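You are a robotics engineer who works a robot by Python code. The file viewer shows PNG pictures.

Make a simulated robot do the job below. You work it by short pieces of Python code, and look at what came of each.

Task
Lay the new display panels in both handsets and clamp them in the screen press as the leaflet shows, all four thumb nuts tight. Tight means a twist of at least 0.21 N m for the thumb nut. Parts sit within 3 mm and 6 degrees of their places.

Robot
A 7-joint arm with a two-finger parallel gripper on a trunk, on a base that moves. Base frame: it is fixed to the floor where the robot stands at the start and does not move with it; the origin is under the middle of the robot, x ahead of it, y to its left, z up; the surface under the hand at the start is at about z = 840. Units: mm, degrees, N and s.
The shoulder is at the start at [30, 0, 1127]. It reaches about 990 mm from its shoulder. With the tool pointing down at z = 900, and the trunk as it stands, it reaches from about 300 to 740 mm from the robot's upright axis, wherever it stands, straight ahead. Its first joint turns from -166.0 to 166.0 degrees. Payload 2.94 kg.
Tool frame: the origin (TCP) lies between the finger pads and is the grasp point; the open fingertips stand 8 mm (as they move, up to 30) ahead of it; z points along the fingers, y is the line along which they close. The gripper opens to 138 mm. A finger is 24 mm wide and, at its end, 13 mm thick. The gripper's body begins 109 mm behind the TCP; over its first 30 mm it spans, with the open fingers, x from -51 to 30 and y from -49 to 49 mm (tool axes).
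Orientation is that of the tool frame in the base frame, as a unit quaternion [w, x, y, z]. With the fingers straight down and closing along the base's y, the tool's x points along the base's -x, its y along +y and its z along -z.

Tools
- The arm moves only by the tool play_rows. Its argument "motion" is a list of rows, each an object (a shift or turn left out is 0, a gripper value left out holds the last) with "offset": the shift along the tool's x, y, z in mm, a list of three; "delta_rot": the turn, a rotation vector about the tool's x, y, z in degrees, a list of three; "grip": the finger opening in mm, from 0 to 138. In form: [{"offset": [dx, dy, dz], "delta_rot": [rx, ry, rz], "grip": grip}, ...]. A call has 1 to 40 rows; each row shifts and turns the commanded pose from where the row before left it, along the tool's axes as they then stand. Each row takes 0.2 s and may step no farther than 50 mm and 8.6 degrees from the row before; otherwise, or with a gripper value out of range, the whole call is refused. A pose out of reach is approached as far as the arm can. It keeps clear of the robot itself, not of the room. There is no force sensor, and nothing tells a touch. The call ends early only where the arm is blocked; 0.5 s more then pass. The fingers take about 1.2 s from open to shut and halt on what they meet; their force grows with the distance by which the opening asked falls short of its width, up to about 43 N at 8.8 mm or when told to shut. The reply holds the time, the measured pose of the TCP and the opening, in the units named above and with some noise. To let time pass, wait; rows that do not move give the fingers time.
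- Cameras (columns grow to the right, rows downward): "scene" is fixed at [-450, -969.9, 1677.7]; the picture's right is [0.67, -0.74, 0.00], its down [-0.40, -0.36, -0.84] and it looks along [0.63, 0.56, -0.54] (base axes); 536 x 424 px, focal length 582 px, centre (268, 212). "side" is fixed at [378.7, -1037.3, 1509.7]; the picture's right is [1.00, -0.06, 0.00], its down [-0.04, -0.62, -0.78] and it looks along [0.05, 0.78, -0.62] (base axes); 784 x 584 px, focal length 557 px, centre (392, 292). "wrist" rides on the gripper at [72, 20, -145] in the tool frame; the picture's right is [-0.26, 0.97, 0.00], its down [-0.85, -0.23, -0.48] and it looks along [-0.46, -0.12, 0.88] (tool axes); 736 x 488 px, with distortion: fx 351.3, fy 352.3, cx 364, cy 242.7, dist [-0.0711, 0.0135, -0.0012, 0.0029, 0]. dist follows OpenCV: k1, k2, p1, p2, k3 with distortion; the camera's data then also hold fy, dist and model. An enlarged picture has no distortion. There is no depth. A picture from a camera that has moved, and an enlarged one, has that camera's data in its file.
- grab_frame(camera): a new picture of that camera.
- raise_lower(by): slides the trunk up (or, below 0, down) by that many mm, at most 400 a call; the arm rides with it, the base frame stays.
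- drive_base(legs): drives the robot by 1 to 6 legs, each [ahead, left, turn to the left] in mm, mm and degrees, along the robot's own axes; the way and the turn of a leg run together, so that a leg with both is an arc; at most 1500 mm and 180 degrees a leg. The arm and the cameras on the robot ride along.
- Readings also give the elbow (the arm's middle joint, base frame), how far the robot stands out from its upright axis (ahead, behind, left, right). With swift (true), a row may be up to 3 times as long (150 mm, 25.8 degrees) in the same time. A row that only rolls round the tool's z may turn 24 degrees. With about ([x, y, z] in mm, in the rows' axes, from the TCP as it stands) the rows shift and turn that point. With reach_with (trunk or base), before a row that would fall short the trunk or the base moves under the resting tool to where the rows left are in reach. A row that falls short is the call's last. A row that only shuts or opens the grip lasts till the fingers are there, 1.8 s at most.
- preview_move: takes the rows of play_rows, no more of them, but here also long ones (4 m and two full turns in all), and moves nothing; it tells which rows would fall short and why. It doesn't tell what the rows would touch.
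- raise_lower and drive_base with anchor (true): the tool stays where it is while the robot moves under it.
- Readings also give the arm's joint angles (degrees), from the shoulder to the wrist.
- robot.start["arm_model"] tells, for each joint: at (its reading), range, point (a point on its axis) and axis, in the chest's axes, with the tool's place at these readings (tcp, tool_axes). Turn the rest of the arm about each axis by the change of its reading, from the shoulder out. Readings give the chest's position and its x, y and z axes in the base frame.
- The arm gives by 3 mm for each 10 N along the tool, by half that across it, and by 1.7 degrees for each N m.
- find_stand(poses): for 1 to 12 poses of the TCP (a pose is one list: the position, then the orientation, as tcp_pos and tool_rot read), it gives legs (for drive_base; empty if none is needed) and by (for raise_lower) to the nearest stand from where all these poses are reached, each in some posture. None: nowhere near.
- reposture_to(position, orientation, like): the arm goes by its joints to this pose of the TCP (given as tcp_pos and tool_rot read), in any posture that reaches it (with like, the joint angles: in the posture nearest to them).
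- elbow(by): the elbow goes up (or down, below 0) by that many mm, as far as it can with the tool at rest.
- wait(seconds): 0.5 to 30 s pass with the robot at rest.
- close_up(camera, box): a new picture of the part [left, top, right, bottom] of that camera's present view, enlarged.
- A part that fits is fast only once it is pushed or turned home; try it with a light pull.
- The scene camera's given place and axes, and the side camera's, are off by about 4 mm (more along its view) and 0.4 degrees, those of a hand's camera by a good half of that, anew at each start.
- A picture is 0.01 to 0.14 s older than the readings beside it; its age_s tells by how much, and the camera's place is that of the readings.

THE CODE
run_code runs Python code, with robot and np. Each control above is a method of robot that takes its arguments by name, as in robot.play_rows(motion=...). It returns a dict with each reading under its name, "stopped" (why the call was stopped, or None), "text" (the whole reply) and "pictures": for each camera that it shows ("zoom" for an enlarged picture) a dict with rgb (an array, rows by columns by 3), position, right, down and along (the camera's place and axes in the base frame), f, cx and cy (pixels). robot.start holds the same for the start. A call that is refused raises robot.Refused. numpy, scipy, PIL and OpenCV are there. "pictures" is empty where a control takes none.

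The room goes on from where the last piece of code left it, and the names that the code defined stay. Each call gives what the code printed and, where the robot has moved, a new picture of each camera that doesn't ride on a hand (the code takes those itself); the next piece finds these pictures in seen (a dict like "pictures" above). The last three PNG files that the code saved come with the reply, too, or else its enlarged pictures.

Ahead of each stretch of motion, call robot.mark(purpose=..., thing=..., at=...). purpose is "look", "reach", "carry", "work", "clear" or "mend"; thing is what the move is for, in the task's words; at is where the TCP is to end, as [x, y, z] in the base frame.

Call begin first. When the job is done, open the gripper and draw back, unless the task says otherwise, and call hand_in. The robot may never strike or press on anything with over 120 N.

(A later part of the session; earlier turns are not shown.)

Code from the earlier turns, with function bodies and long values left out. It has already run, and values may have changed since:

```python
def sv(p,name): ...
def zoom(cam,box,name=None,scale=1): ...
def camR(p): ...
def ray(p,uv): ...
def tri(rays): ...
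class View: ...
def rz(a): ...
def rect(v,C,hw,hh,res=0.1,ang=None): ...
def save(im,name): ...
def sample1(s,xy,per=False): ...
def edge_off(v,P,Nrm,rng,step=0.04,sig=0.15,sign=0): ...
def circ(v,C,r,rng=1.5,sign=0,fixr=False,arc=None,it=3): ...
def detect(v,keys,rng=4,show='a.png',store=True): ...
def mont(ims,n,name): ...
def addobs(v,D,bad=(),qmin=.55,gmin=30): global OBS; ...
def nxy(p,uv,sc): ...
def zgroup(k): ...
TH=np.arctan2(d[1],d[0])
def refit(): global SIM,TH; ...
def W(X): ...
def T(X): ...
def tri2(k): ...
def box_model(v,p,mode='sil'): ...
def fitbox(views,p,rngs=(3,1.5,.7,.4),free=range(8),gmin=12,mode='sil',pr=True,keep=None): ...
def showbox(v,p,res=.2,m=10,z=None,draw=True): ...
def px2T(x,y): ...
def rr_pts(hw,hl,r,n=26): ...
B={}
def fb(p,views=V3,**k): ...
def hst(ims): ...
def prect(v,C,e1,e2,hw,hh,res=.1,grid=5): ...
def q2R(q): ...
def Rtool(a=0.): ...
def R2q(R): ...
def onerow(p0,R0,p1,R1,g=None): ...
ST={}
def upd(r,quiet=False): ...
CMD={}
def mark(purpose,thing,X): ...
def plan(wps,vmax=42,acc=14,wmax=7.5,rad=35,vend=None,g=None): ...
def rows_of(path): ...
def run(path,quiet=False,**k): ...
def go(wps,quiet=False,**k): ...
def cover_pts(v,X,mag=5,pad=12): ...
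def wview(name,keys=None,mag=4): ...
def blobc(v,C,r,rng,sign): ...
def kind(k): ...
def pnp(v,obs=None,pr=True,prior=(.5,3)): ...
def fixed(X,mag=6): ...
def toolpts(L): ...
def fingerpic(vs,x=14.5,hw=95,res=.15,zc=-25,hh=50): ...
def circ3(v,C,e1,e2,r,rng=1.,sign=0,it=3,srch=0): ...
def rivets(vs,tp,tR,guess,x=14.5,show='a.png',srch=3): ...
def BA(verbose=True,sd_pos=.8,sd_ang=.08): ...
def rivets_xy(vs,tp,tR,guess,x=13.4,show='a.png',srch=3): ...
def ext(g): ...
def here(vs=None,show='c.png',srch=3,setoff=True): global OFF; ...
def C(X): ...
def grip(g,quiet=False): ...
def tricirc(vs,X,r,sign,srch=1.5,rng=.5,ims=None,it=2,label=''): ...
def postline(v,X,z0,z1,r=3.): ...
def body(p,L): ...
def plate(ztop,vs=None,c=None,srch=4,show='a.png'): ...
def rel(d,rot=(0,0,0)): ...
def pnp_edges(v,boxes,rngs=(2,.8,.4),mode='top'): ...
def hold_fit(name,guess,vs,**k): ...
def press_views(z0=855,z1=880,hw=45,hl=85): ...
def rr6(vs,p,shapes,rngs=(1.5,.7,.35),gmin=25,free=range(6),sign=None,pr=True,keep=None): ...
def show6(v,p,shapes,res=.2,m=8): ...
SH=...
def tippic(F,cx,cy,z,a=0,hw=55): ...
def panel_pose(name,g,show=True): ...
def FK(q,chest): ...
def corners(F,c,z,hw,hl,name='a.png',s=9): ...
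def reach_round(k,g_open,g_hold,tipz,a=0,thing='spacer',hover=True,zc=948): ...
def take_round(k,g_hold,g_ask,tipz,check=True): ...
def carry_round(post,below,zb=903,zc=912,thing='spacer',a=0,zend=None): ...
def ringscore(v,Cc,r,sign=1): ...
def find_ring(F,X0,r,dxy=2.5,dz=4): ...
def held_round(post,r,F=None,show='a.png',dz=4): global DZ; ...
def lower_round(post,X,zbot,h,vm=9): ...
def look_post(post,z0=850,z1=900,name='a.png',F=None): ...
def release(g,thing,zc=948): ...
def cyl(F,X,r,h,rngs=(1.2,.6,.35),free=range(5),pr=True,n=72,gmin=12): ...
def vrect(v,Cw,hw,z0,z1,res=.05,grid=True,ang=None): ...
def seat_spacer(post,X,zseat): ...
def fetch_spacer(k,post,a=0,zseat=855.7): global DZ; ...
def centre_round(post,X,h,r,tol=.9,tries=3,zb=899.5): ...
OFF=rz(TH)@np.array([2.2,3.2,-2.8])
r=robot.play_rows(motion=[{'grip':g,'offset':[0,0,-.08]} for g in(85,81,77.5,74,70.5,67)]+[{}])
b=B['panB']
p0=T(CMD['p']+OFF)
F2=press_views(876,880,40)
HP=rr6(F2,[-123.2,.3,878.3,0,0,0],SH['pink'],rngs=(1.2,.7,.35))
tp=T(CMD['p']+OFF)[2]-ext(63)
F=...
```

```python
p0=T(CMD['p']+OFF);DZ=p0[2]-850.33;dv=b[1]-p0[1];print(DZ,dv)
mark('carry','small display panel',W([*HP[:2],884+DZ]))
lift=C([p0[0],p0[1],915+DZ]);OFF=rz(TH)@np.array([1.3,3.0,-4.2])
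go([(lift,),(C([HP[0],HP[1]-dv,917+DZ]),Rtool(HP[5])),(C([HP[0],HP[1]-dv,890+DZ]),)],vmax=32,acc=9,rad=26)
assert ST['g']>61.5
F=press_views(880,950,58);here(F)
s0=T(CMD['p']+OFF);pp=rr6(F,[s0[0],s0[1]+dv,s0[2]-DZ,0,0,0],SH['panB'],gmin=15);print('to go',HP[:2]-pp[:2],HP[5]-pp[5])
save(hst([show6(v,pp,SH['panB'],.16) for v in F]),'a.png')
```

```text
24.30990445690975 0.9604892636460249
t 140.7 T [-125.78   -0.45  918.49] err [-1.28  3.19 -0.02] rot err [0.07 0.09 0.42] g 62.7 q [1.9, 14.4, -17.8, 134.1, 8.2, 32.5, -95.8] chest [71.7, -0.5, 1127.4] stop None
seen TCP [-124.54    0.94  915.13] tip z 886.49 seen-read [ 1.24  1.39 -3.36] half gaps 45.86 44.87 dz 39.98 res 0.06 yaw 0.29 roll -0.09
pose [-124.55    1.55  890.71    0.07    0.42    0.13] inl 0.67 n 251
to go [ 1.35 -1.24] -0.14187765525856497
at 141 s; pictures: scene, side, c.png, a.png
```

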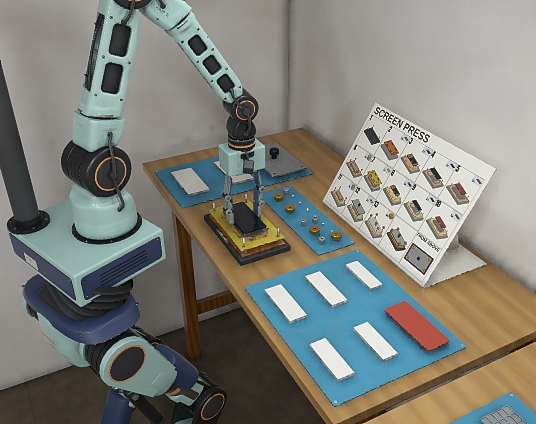

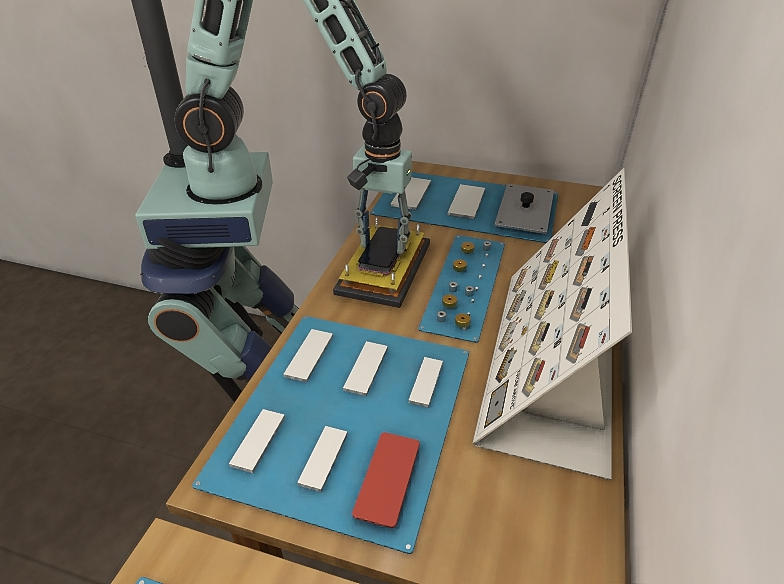

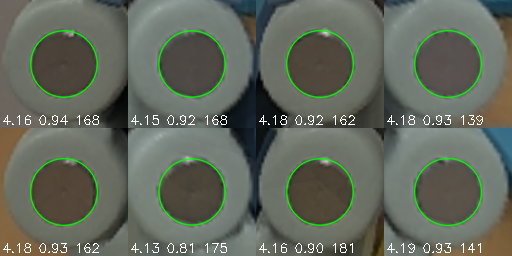

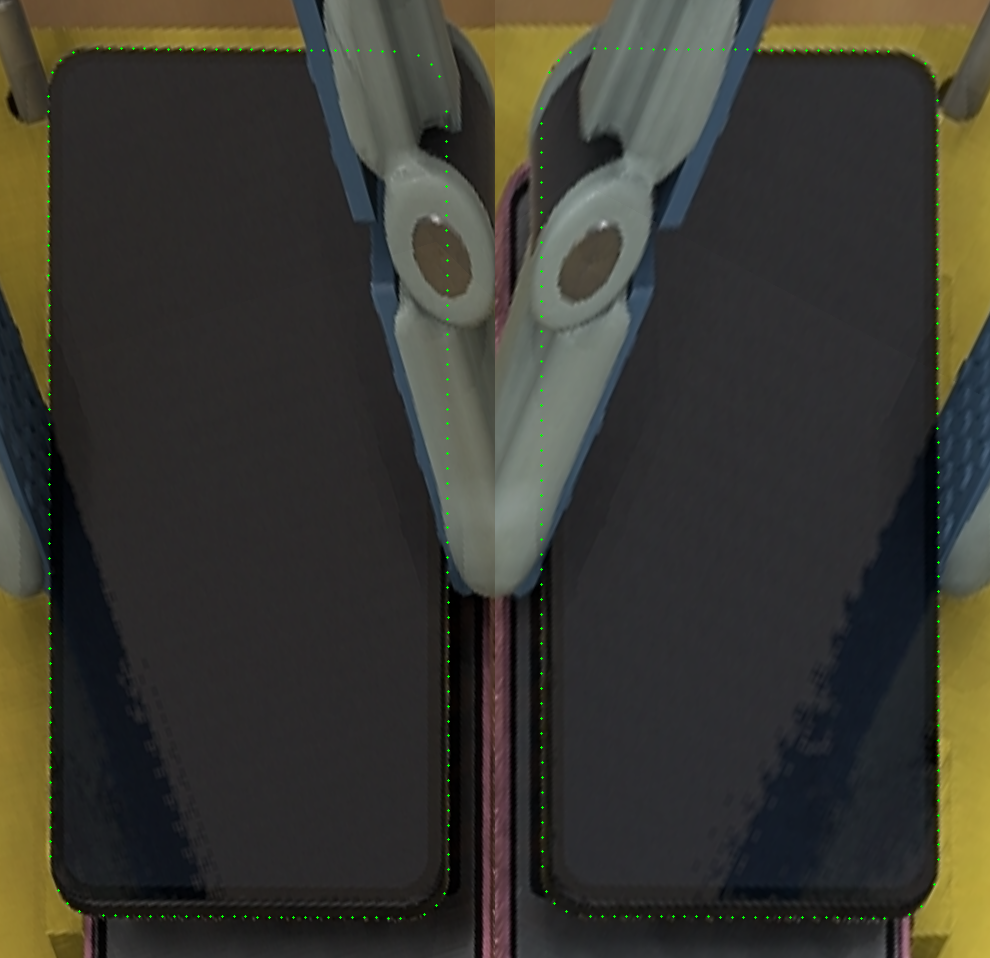

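```python
def panel_pose(name,g,show=True):
    F=press_views(g[2]-6,g[2]+62,58);here(F,show=None);s0=T(CMD['p']+OFF)
    p=rr6(F,[s0[0],s0[1]+dv,s0[2]-DZ,*g[3:]],SH[name],rngs=(.8,.5,.3),gmin=15)
    if show: save(hst([show6(v,p,SH[name],.16) for v in F]),'a.png')
    return p,s0
go([rel([.9,-.8,-5.2],[0,0,-.25])],vmax=3,acc=2)
pp,s0=panel_pose('panB',pp-[0,0,5,0,0,0],False);print('to go',HP[:2]-pp[:2],HP[5]-pp[5])
```

```text
t 142.0 T [-125.04   -3.28  911.18] err [-1.44  1.17 -2.12] rot err [0. 0. 0.] g 62.7 q [2.7, 15.4, -17.6, 134.2, 8.9, 31.5, -96.4] chest [71.7, -0.5, 1127.4] stop None
seen TCP [-123.62   -1.85  908.99] tip z 880.37 seen-read [ 1.42  1.42 -2.19] half gaps 45.86 44.87 dz 39.99 res 0.08 yaw -0.17 roll -0.07
pose [-123.61   -1.27  884.6     0.12    0.52   -0.35] inl 0.81 n 249
to go [0.41 1.59] 0.33415999946190433
at 142 s; pictures: scene, side, 756_zoom.png, 757_zoom.png, 758_zoom.png
```

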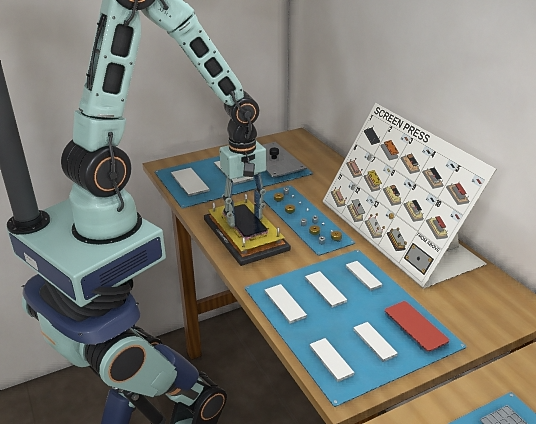

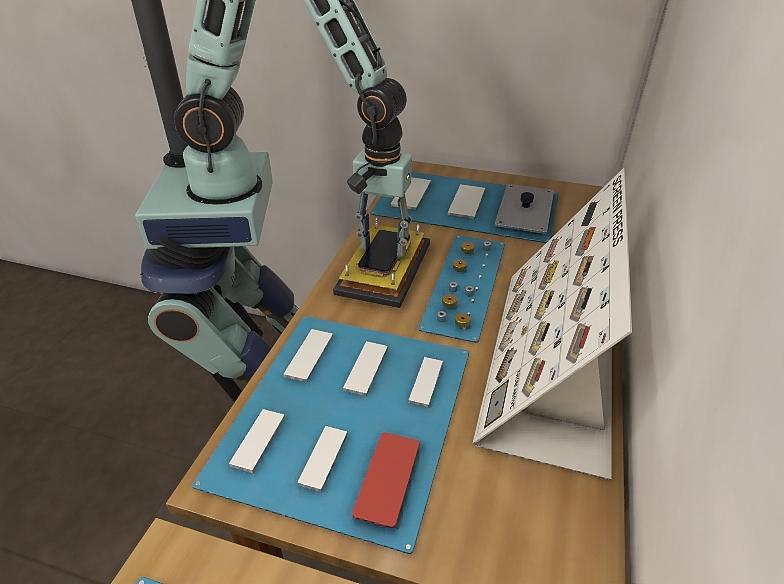

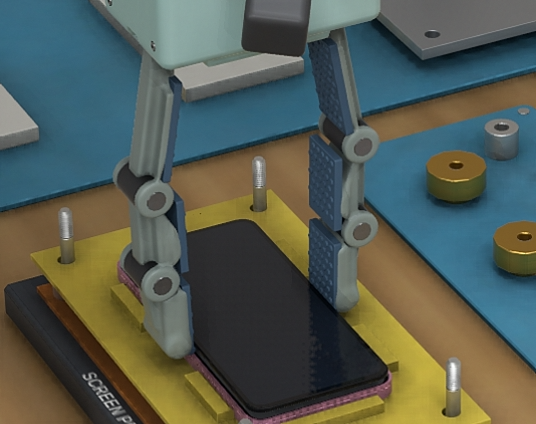

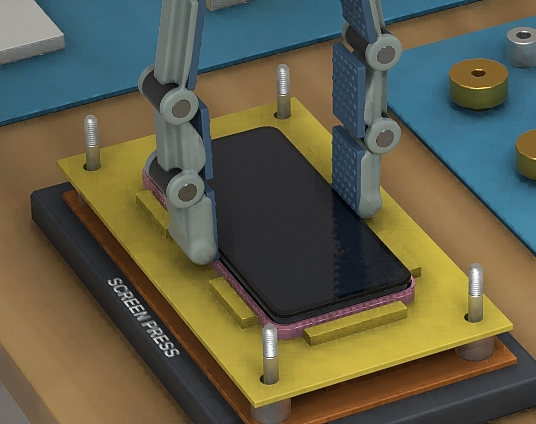

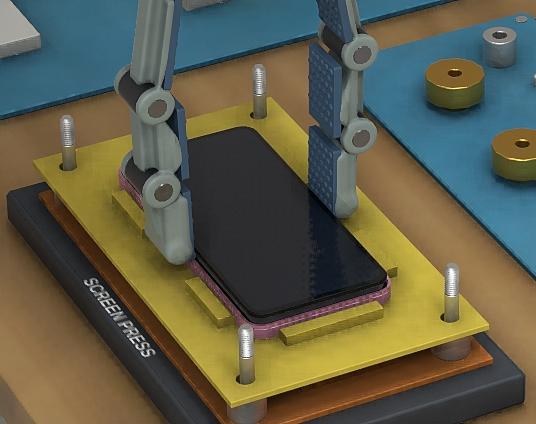

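```python
go([rel([.3,1.3,-.3],[0,0,.28])],vmax=2,acc=1.5)
pp,s0=panel_pose('panB',pp+[.3,1.3,-.3,0,0,.3],False);print('to go',HP[:2]-pp[:2],HP[5]-pp[5])
```

```text
t 142.6 T [-123.52   -1.63  909.78] err [-0.22  1.51 -3.22] rot err [ 0.    0.   -0.28] g 62.7 q [2.5, 15.5, -17.5, 134.1, 8.9, 31.5, -96.2] chest [71.7, -0.5, 1127.4] stop None
seen TCP [-122.67   -0.6   908.73] tip z 880.11 seen-read [ 0.85  1.03 -1.05] half gaps 45.86 44.88 dz 39.98 res 0.06 yaw -0.18 roll -0.11
pose [-122.72    0.04  884.24    0.12    0.55   -0.36] inl 0.73 n 252
to go [-0.48  0.27] 0.343724392776629
at 143 s; pictures: scene, side, 766_zoom.png, 767_zoom.png, 768_zoom.png
```

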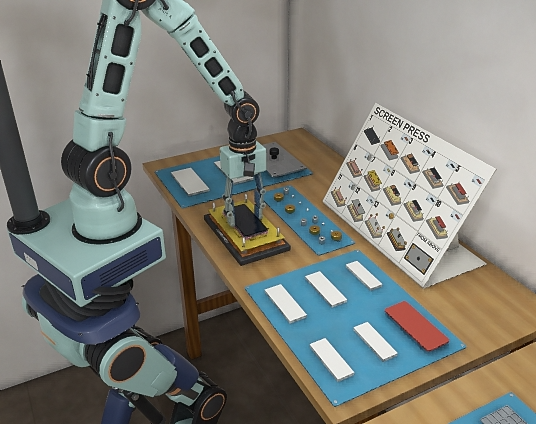

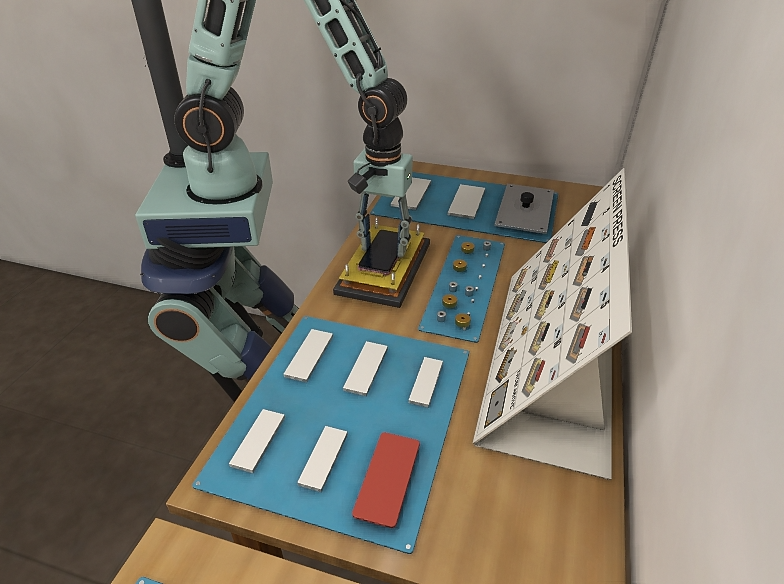

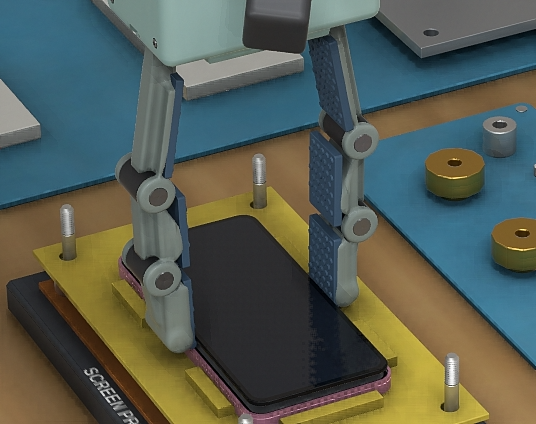

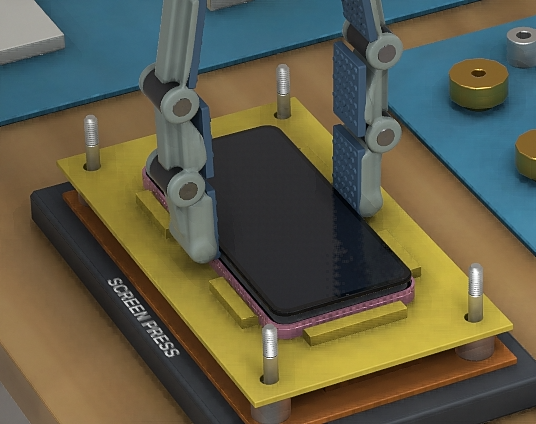

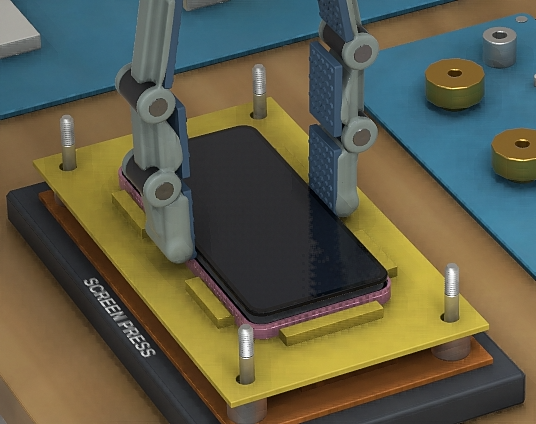

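```python
go([rel([-.3,.15,-.3],[0,0,.33])],vmax=2,acc=1.5)
pp,s0=panel_pose('panB',pp+[-.3,.1,-.3,0,0,.3]);print('to go',HP[:2]-pp[:2],HP[5]-pp[5])
```

```text
t 143.5 T [-124.03   -0.86  910.48] err [-0.43  2.14 -2.22] rot err [0.06 0.09 0.06] g 62.7 q [2.6, 15.5, -17.3, 134.1, 8.9, 31.4, -96.6] chest [71.7, -0.5, 1127.4] stop None
seen TCP [-122.98    0.59  908.57] tip z 879.91 seen-read [ 1.04  1.45 -1.91] half gaps 45.87 44.89 dz 40.02 res 0.11 yaw 0.33 roll -0.06
pose [-122.96    1.19  884.09    0.14    0.56    0.15] inl 0.79 n 251
to go [-0.24 -0.87] -0.16316813707858802
at 143 s; pictures: scene, side, a.png
```

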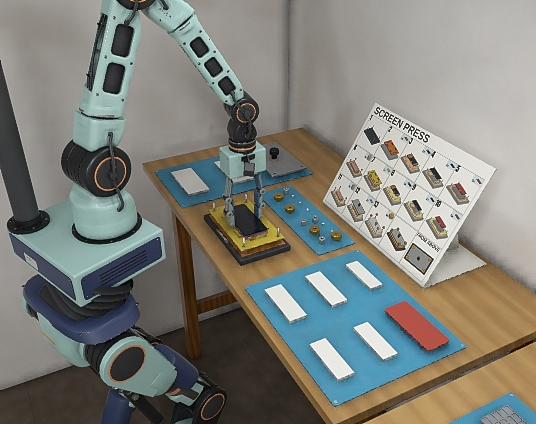

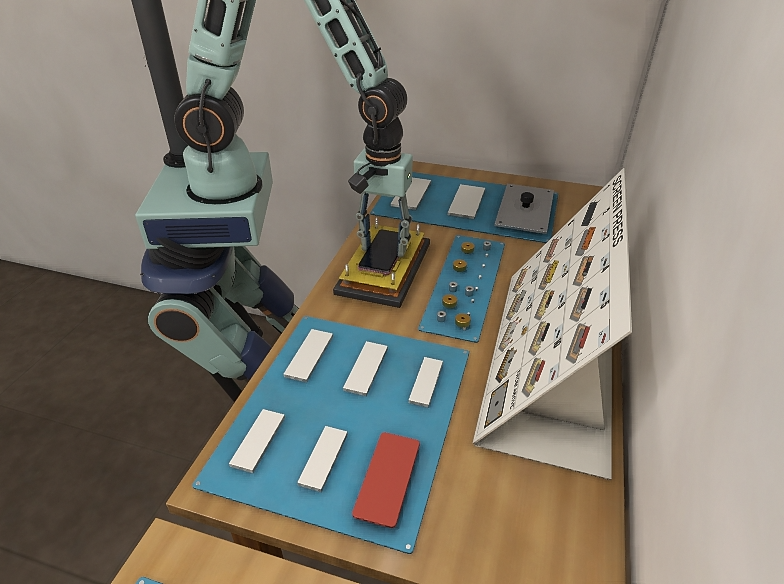

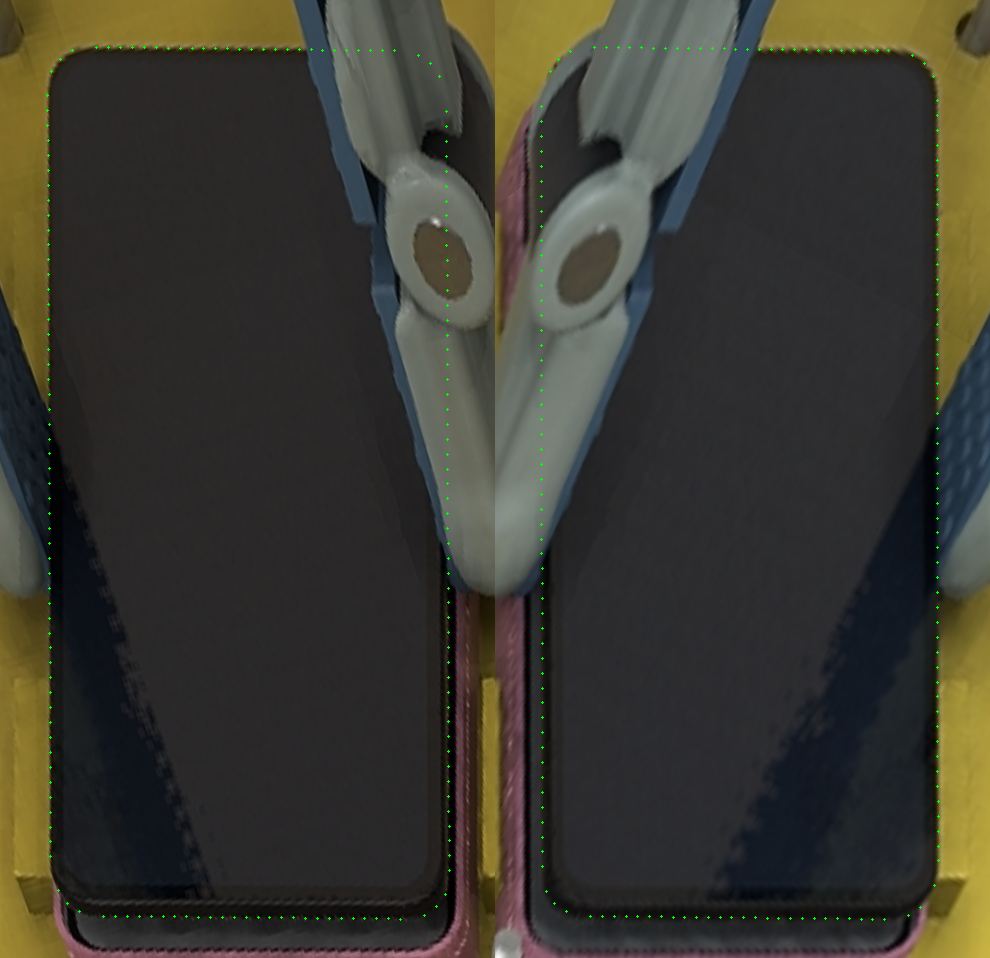

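```python
go([rel([-.1,-.45,-.1],[0,0,-.07])],vmax=2,acc=1.5)
pp,s0=panel_pose('panB',pp+[-.1,-.5,0,0,0,-.1]);print('to go',HP[:2]-pp[:2],HP[5]-pp[5])
```

```text
t 144.1 T [-123.4    -3.09  910.88] err [ 0.3   0.36 -1.72] rot err [0.07 0.09 0.13] g 62.7 q [2.7, 15.5, -17.4, 134.2, 8.8, 31.4, -96.7] chest [71.8, -0.6, 1127.4] stop None
seen TCP [-123.28   -0.59  908.77] tip z 880.11 seen-read [ 0.13  2.49 -2.11] half gaps 45.88 44.90 dz 40.02 res 0.07 yaw 0.29 roll -0.05
pose [-123.26    0.01  884.31    0.15    0.48    0.11] inl 0.77 n 254
to go [0.06 0.3 ] -0.12289761287559423
at 144 s; pictures: scene, side, a.png
```

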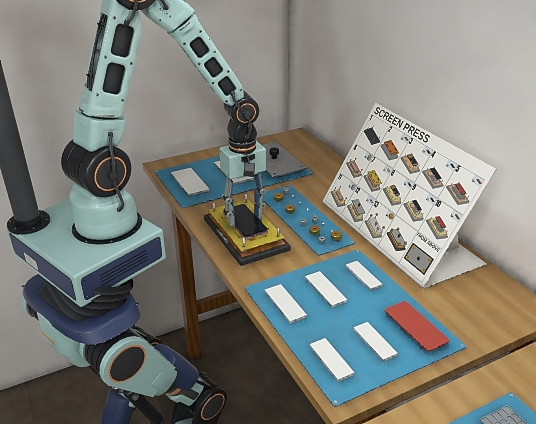

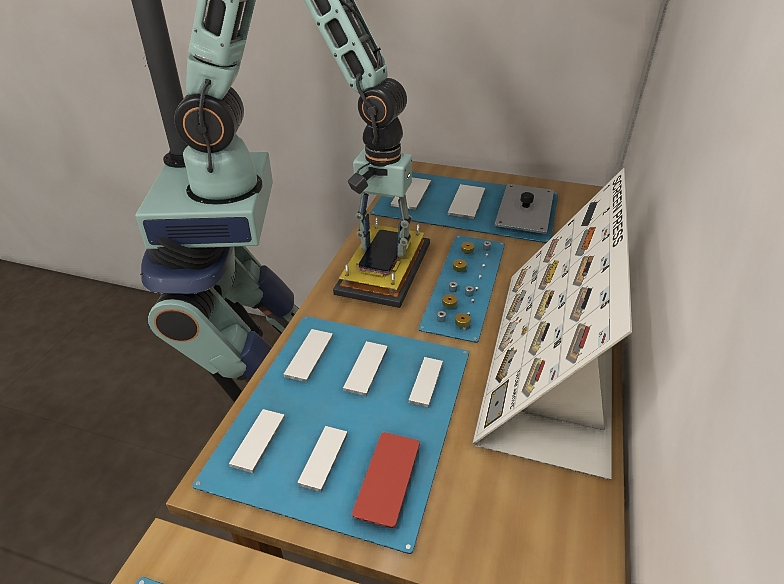

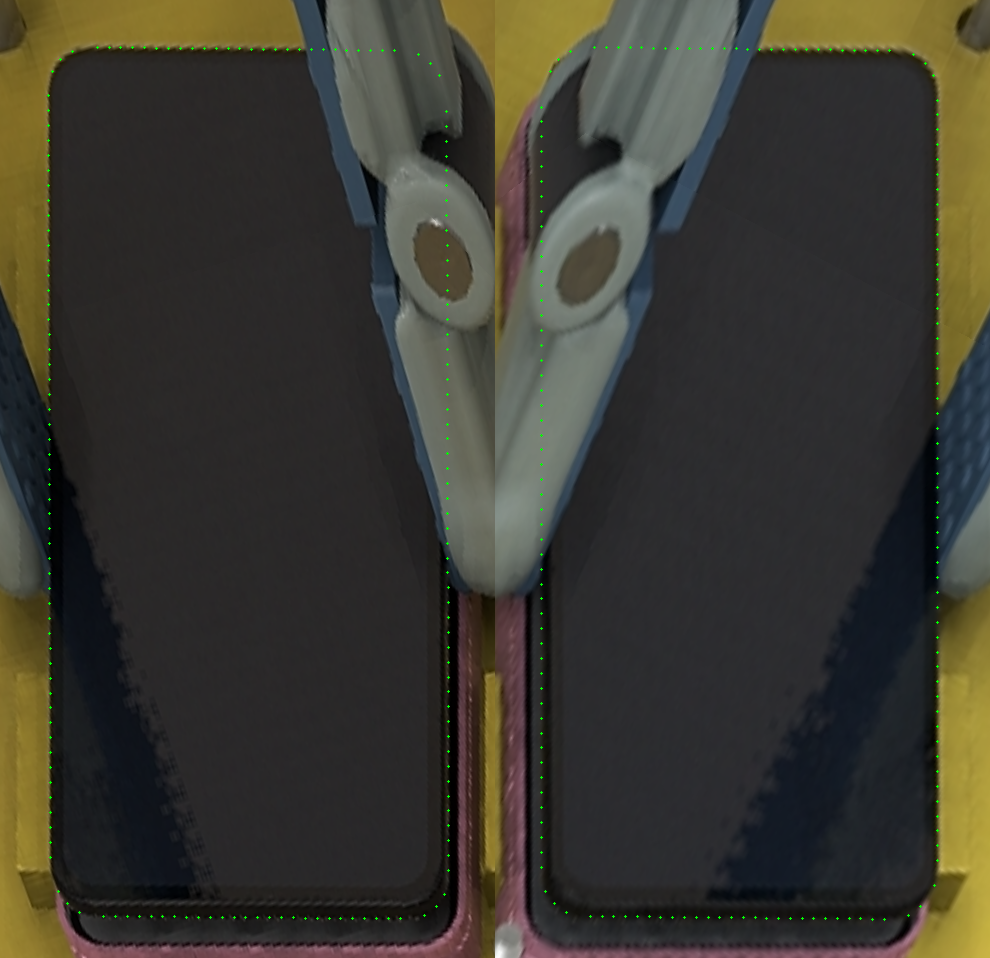

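```python
mark('clear','small display panel',W([*HP[:2],909]))
grip(70)
F=press_views(875,883,40)
pp=rr6(F,[*pp[:2],880.2,0,0,0],SH['panB'],rngs=(1.2,.6,.3),gmin=15)
corners(F,HP,879.7,33,70)
Vw=View('wrist','w');Vw.cover(W([[HP[0]+a,HP[1]+b_,880] for a in(-36,36) for b_ in(-74,74)]),3)
corners([Vw],HP,879.7,33,70,'b.png')
```

```text
t 144.7 T [-123.63   -3.07  910.78] err [ 0.07  0.39 -1.82] rot err [0.07 0.09 0.13] g 69.9 q [2.7, 15.5, -17.4, 134.2, 8.8, 31.4, -96.7] chest [71.7, -0.5, 1127.4] stop None
pose [-122.95   -0.27  880.92    0.11   -0.35   -0.01] inl 0.75 n 278
at 145 s; pictures: scene, side, a.png, b.png
```

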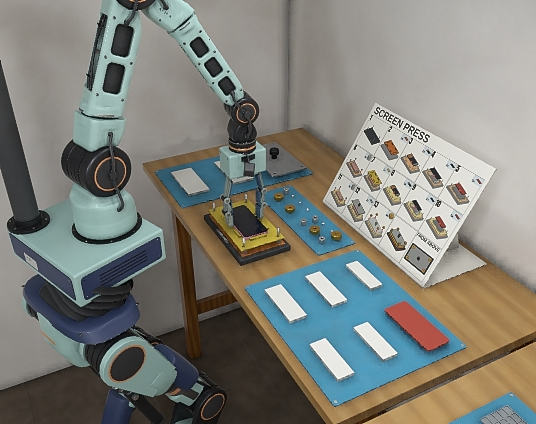

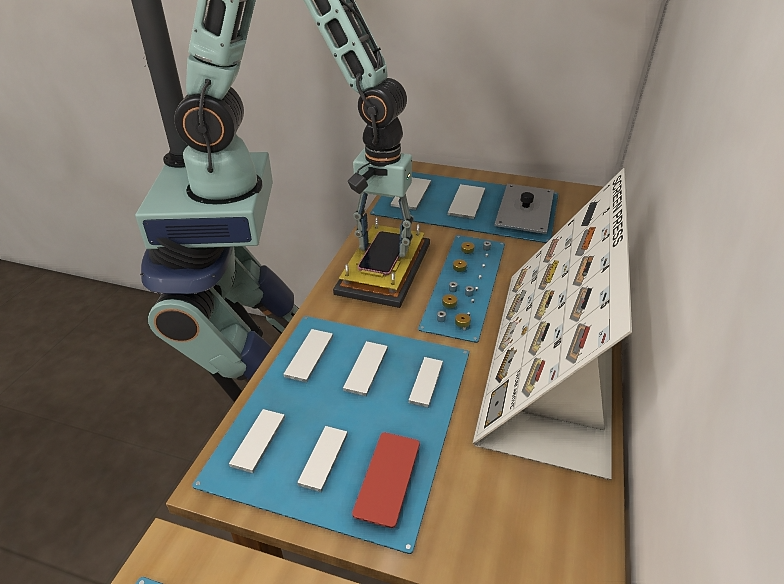

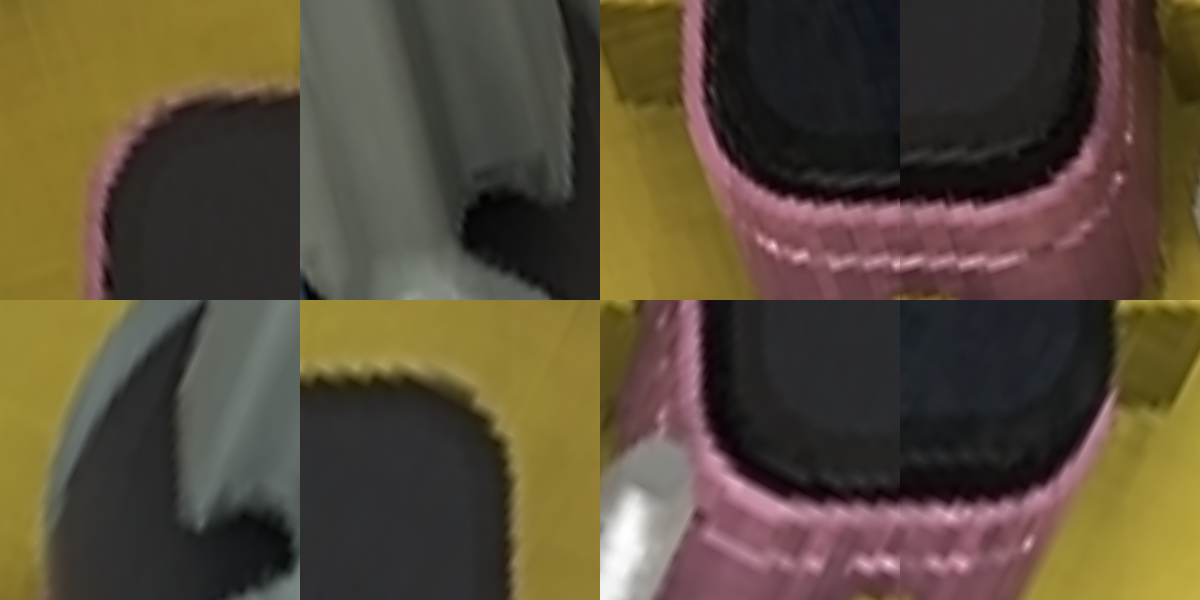

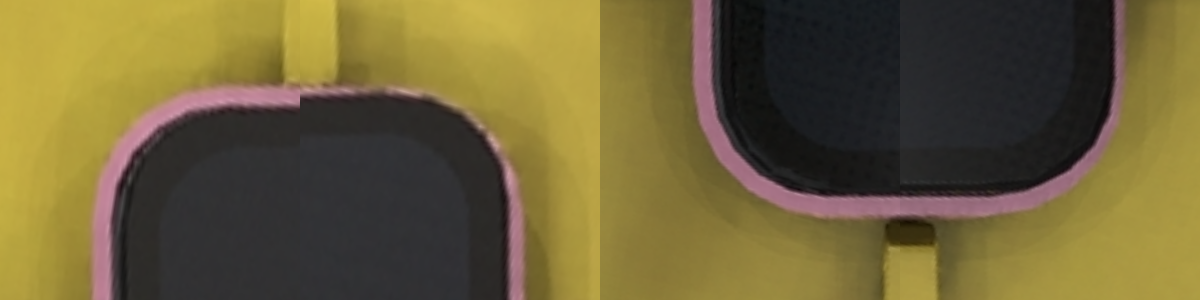

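```python
mark('mend','small display panel',W([*HP[:2],908]))
go([rel([-.15,0,-.9])],vmax=2,acc=1.5)
F=here(show=None)
s0=T(CMD['p']+OFF)
if abs(s0[0]-HP[0]+.15)<.6 and 878.4<s0[2]-ext(63)<879.8:
    grip(63.6)
    F=press_views(875,945,58);here(F,show=None)
    corners(F,HP,879.7,33,70)
    Vw=View('wrist','w');Vw.cover(W([[HP[0]+a,HP[1]+b_,880] for a in(-36,36) for b_ in(-74,74)]),3)
    corners([Vw],HP,879.7,33,70,'b.png')
    pp=rr6(F,[*HP[:2],880.3,0,0,0],SH['panB'],rngs=(1.2,.6,.3),gmin=15)
```

```text
t 145.4 T [-124.48   -1.35  909.48] err [-0.63  2.09 -2.22] rot err [0.07 0.09 0.13] g 69.9 q [2.7, 15.6, -17.3, 134.2, 8.9, 31.3, -96.7] chest [71.8, -0.5, 1127.4] stop None
seen TCP [-123.4    -0.57  907.73] tip z 879.92 seen-read [ 1.08  0.78 -1.75] half gaps 49.85 48.85 dz 39.96 res 0.07 yaw 0.30 roll -0.11
t 146.0 T [-124.26   -1.38  909.68] err [-0.41  2.07 -2.02] rot err [0.07 0.09 0.13] g 64.0 q [2.7, 15.6, -17.3, 134.2, 8.9, 31.3, -96.7] chest [71.7, -0.5, 1127.4] stop None
seen TCP [-123.18   -0.52  907.96] tip z 879.46 seen-read [ 1.08  0.85 -1.72] half gaps 46.92 45.91 dz 39.97 res 0.07 yaw 0.30 roll -0.08
pose [-122.95   -0.01  880.76    0.08   -0.72    0.19] inl 0.70 n 278
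at 146 s; pictures: scene, side, a.png, b.png
```

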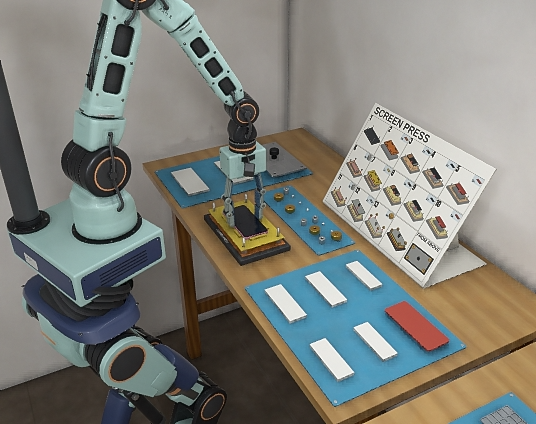

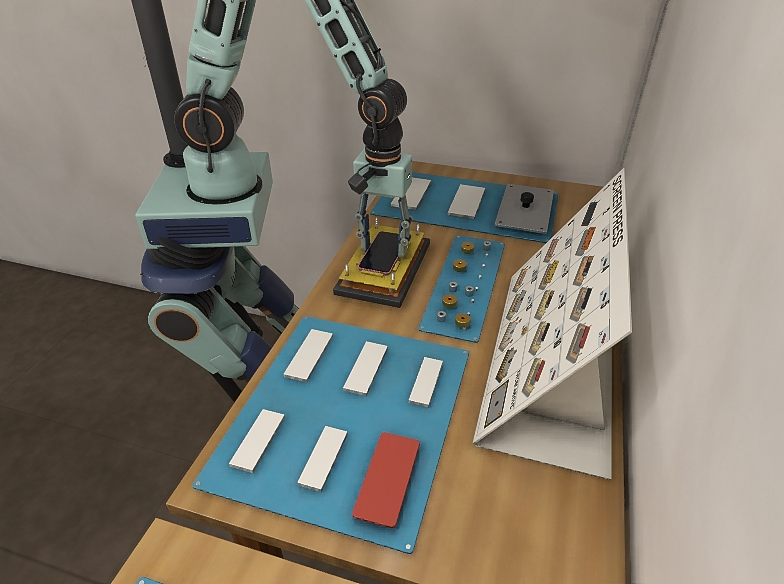

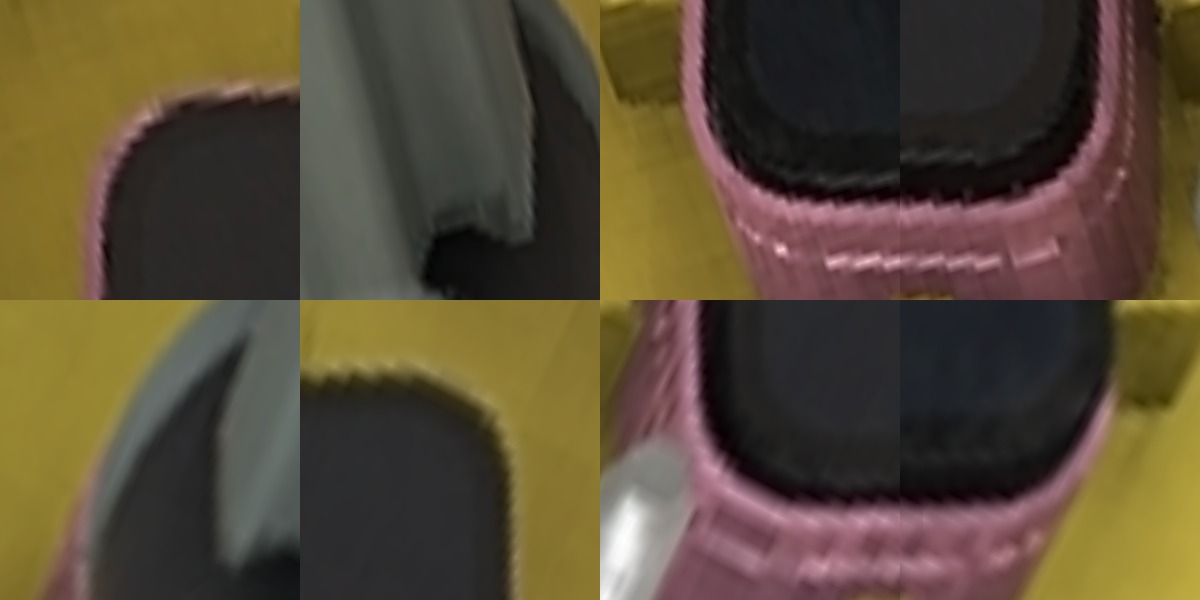

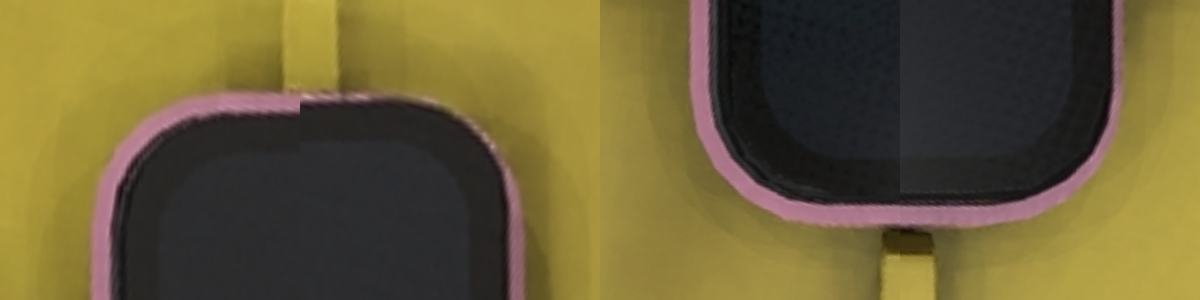

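```python
go([rel([-1.5,0,-.2])],vmax=1,acc=1)
F=press_views(875,945,58);here(F,show=None)
corners(F,HP,879.7,33,70)
Vw=View('wrist','w');Vw.cover(W([[HP[0]+a,HP[1]+b_,880] for a in(-36,36) for b_ in(-74,74)]),3)
corners([Vw],HP,879.7,33,70,'b.png')
pp=rr6(F,[*HP[:2],880.3,0,0,0],SH['panB'],rngs=(1.2,.6,.3),gmin=15)
```

```text
t 146.9 T [-125.99   -1.6   909.78] err [-0.64  1.85 -1.72] rot err [-0.03  0.16 -0.12] g 64.0 q [2.6, 15.4, -17.3, 134.4, 8.8, 31.3, -96.5] chest [71.7, -0.5, 1127.4] stop None
seen TCP [-124.54    0.04  908.4 ] tip z 879.91 seen-read [ 1.45  1.64 -1.38] half gaps 46.94 45.92 dz 39.99 res 0.10 yaw 0.26 roll -0.05
pose [-123.42    0.53  880.06   -0.06    0.26    0.15] inl 0.75 n 271
at 147 s; pictures: scene, side, a.png, b.png
```

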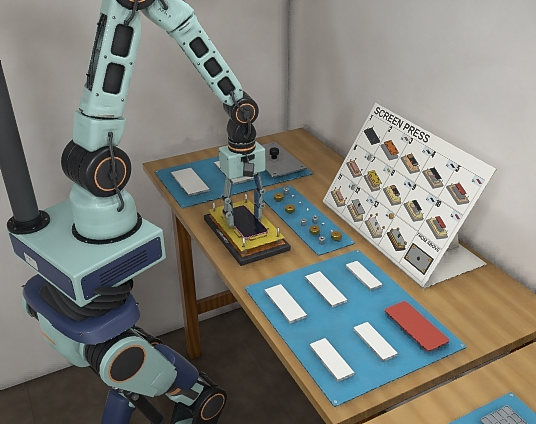

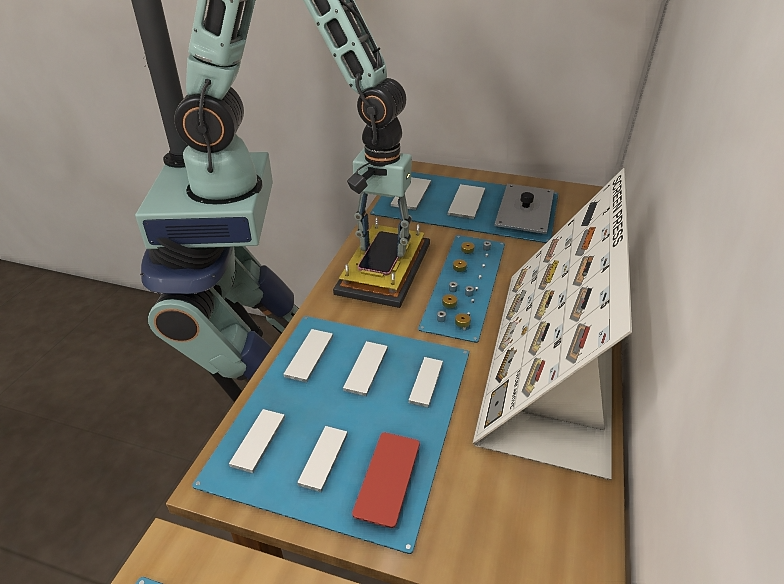

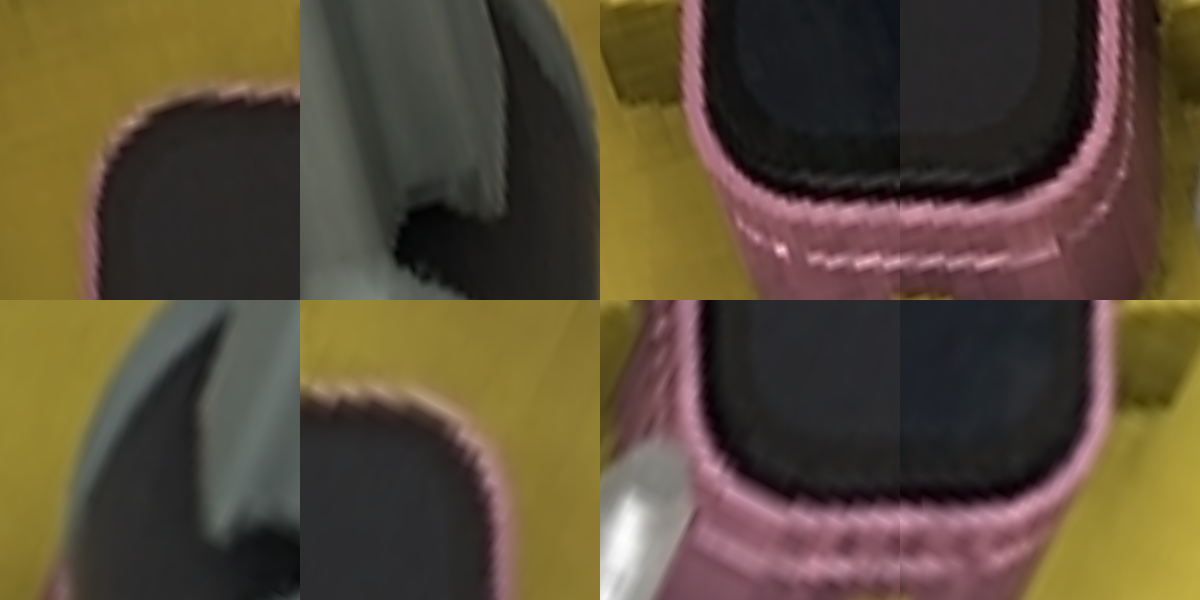

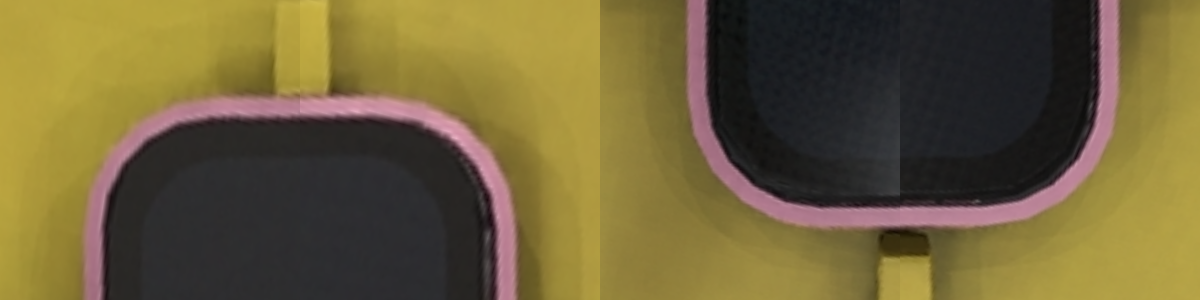

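```python
release(70,'small display panel',945)
b=B['padB'];mark('reach','red pad',W([b[0],b[1],876]));p0=T(CMD['p']+OFF)
up=C([p0[0],p0[1],945]);OFF=rz(TH)@np.array([1.2,2.7,-3.8])
go([(up,),(C([b[0],b[1],945]),Rtool(b[2])),(C([b[0],b[1],886]),)],vmax=38,acc=11,rad=30)
F=here()
F2=press_views(876,882,40);pB=rr6(F2,pp,SH['panB'],rngs=(.8,.5,.3),gmin=15)
OFF=(OFF+rz(TH)@np.array([1.0,2.6,-4.0]))/2
go([(C([b[0],b[1],847.0+ext(58)]),)],vmax=5,acc=3)
F=here()
s0=T(CMD['p']+OFF);assert 845<s0[2]-ext(58)<848 and np.abs(s0[:2]-b[:2]).max()<3
grip(52)
F=here();save(tippic(F,b[0],b[1],850,b[2],50),'a.png')
```

```text
t 147.5 T [-126.53   -0.73  909.28] err [-1.18  2.71 -2.22] rot err [ 0.    0.   -0.12] g 69.9 q [2.6, 15.5, -17.3, 134.5, 8.9, 31.0, -96.6] chest [71.8, -0.5, 1127.4] stop None
t 152.0 T [  34.37 -474.96  890.75] err [0.99 1.89 0.94] rot err [ 0.19 -0.13 -0.06] g 69.9 q [55.3, 64.4, -21.4, 48.9, 20.8, 69.6, -143.2] chest [71.4, -0.7, 1128.5] stop None
seen TCP [  34.96 -473.68  886.89] tip z 859.52 seen-read [ 0.58  1.28 -3.85] half gaps 49.08 48.89 dz 39.03 res 0.30 yaw 1.03 roll 0.73
pose [-122.55    0.43  880.23   -0.11   -0.27   -0.3 ] inl 0.81 n 243
t 153.0 T [  32.54 -472.65  877.73] err [-0.75  4.38 -1.8 ] rot err [ 0.03 -0.16 -0.06] g 69.9 q [55.3, 65.0, -21.1, 49.7, 20.9, 68.2, -143.3] chest [71.5, -0.7, 1128.5] stop None
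seen TCP [  34.16 -473.    874.92] tip z 847.76 seen-read [ 1.62 -0.35 -2.81] half gaps 49.04 48.88 dz 38.67 res 1.03 yaw 1.20 roll 0.87
t 154.1 T [  32.58 -472.74  877.83] err [-0.71  4.28 -1.7 ] rot err [ 0.03 -0.16 -0.06] g 58.2 q [55.3, 65.0, -21.1, 49.7, 20.9, 68.2, -143.3] chest [71.4, -0.7, 1128.5] stop None
seen TCP [  34.14 -472.94  875.41] tip z 846.75 seen-read [ 1.55 -0.2  -2.42] half gaps 42.62 42.39 dz 39.21 res 0.34 yaw 0.77 roll 0.79
at 154 s; pictures: scene, side, c.png, a.png
```

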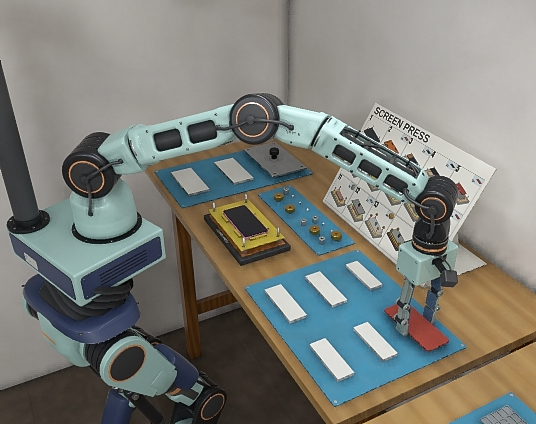

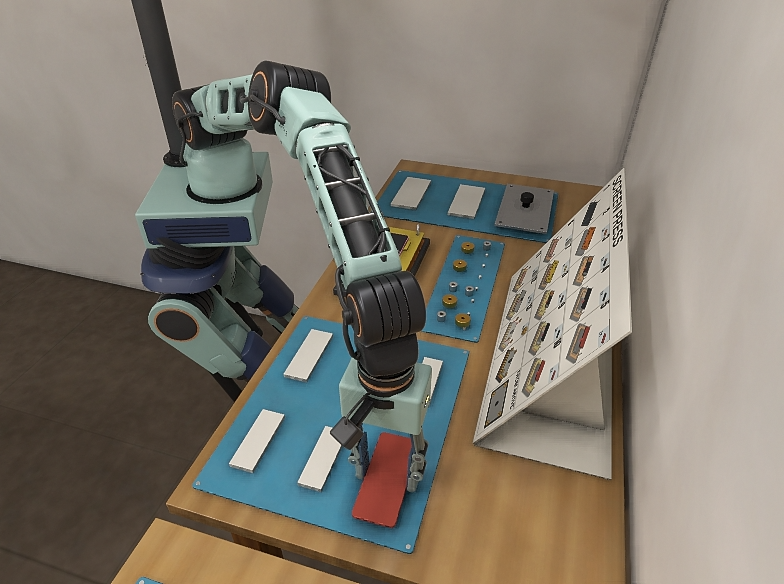

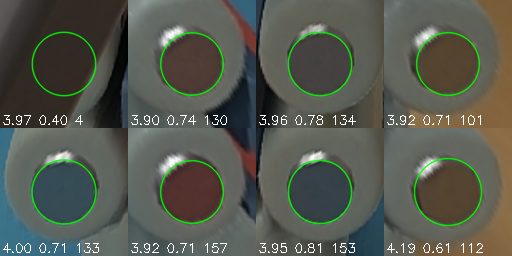

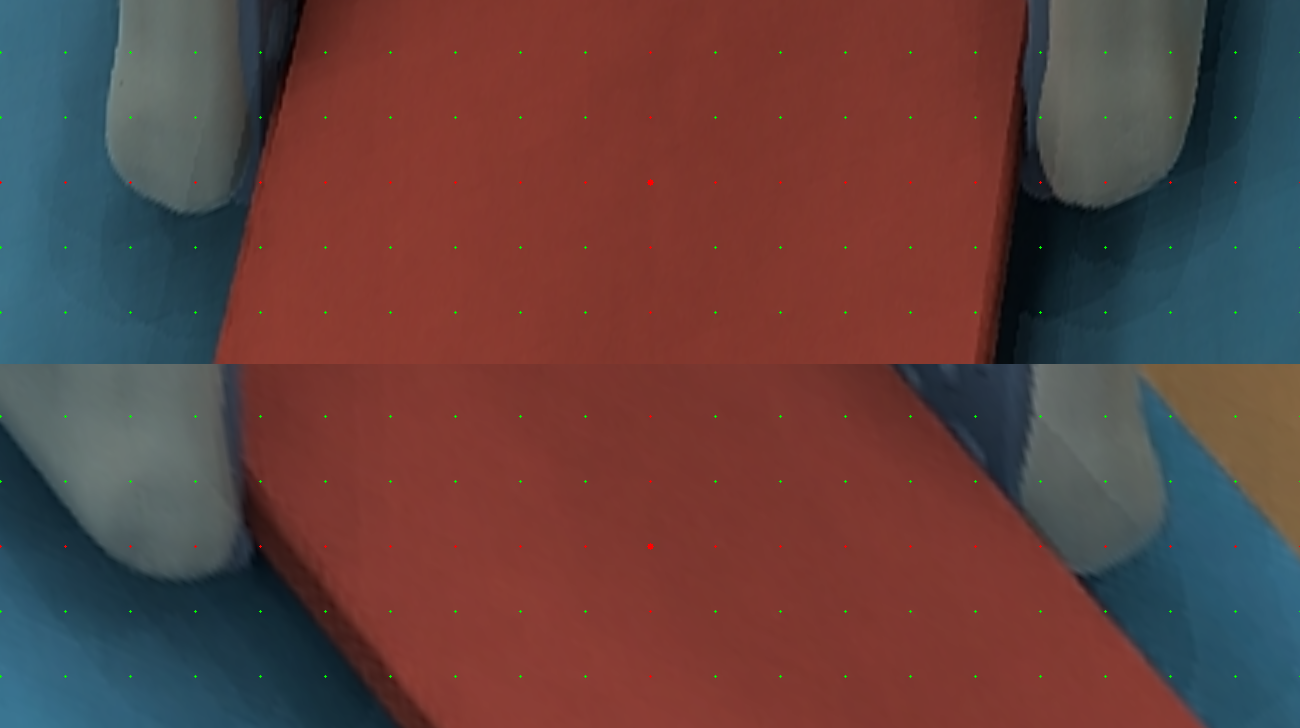

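```python
p0=T(CMD['p']+OFF);DZ=p0[2]+.4-853.0;dv=b[1]-p0[1]
tg=np.array([-122.7,.2]);mark('carry','red pad',W([*tg,909]))
lift=C([p0[0],p0[1],917+DZ]);OFF=rz(TH)@np.array([.5,3.3,-3.8])
go([(lift,),(C([tg[0],tg[1]-dv,919+DZ]),Rtool(0)),(C([tg[0],tg[1]-dv,892+DZ]),)],vmax=34,acc=10,rad=26)
assert ST['g']>57
pp,s0=panel_pose('pad',np.r_[tg,892,0,0,0])
e=tg-pp[:2];dz=880.9-(s0[2]-ext(58));print(e,dz)
go([rel([*(e*.7),dz],[0,0,-pp[5]])],vmax=4,acc=2)
pp,s0=panel_pose('pad',np.r_[tg,pp[2]+dz,0,0,0])
```

```text
t 158.6 T [-121.01   -0.05  915.49] err [ 2.18  1.85 -3.12] rot err [-0.16 -0.03 -0.26] g 58.2 q [0.6, 15.2, -19.2, 133.5, 8.9, 32.4, -95.9] chest [70.3, -0.2, 1126.9] stop None
seen TCP [-120.39    1.67  913.85] tip z 884.71 seen-read [ 0.62  1.72 -1.64] half gaps 43.58 42.69 dz 40.26 res 1.44 yaw -1.40 roll -0.30
pose [-120.31   -0.34  890.78   -0.11    0.54   -0.04] inl 0.72 n 289
[-2.39  0.54] -3.876331038757712
t 159.6 T [-123.83   -0.25  912.48] err [ 1.05  1.27 -2.24] rot err [-0.16 -0.03 -0.3 ] g 58.2 q [0.7, 15.4, -19.0, 134.2, 9.1, 31.6, -96.1] chest [70.3, -0.1, 1126.9] stop None
seen TCP [-123.18    1.15  909.91] tip z 880.93 seen-read [ 0.65  1.4  -2.57] half gaps 43.39 42.42 dz 39.97 res 0.04 yaw -0.10 roll -0.02
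pose [-123.23    0.08  886.85   -0.3     0.33   -0.21] inl 0.73 n 287
at 160 s; pictures: scene, side, a.png
```

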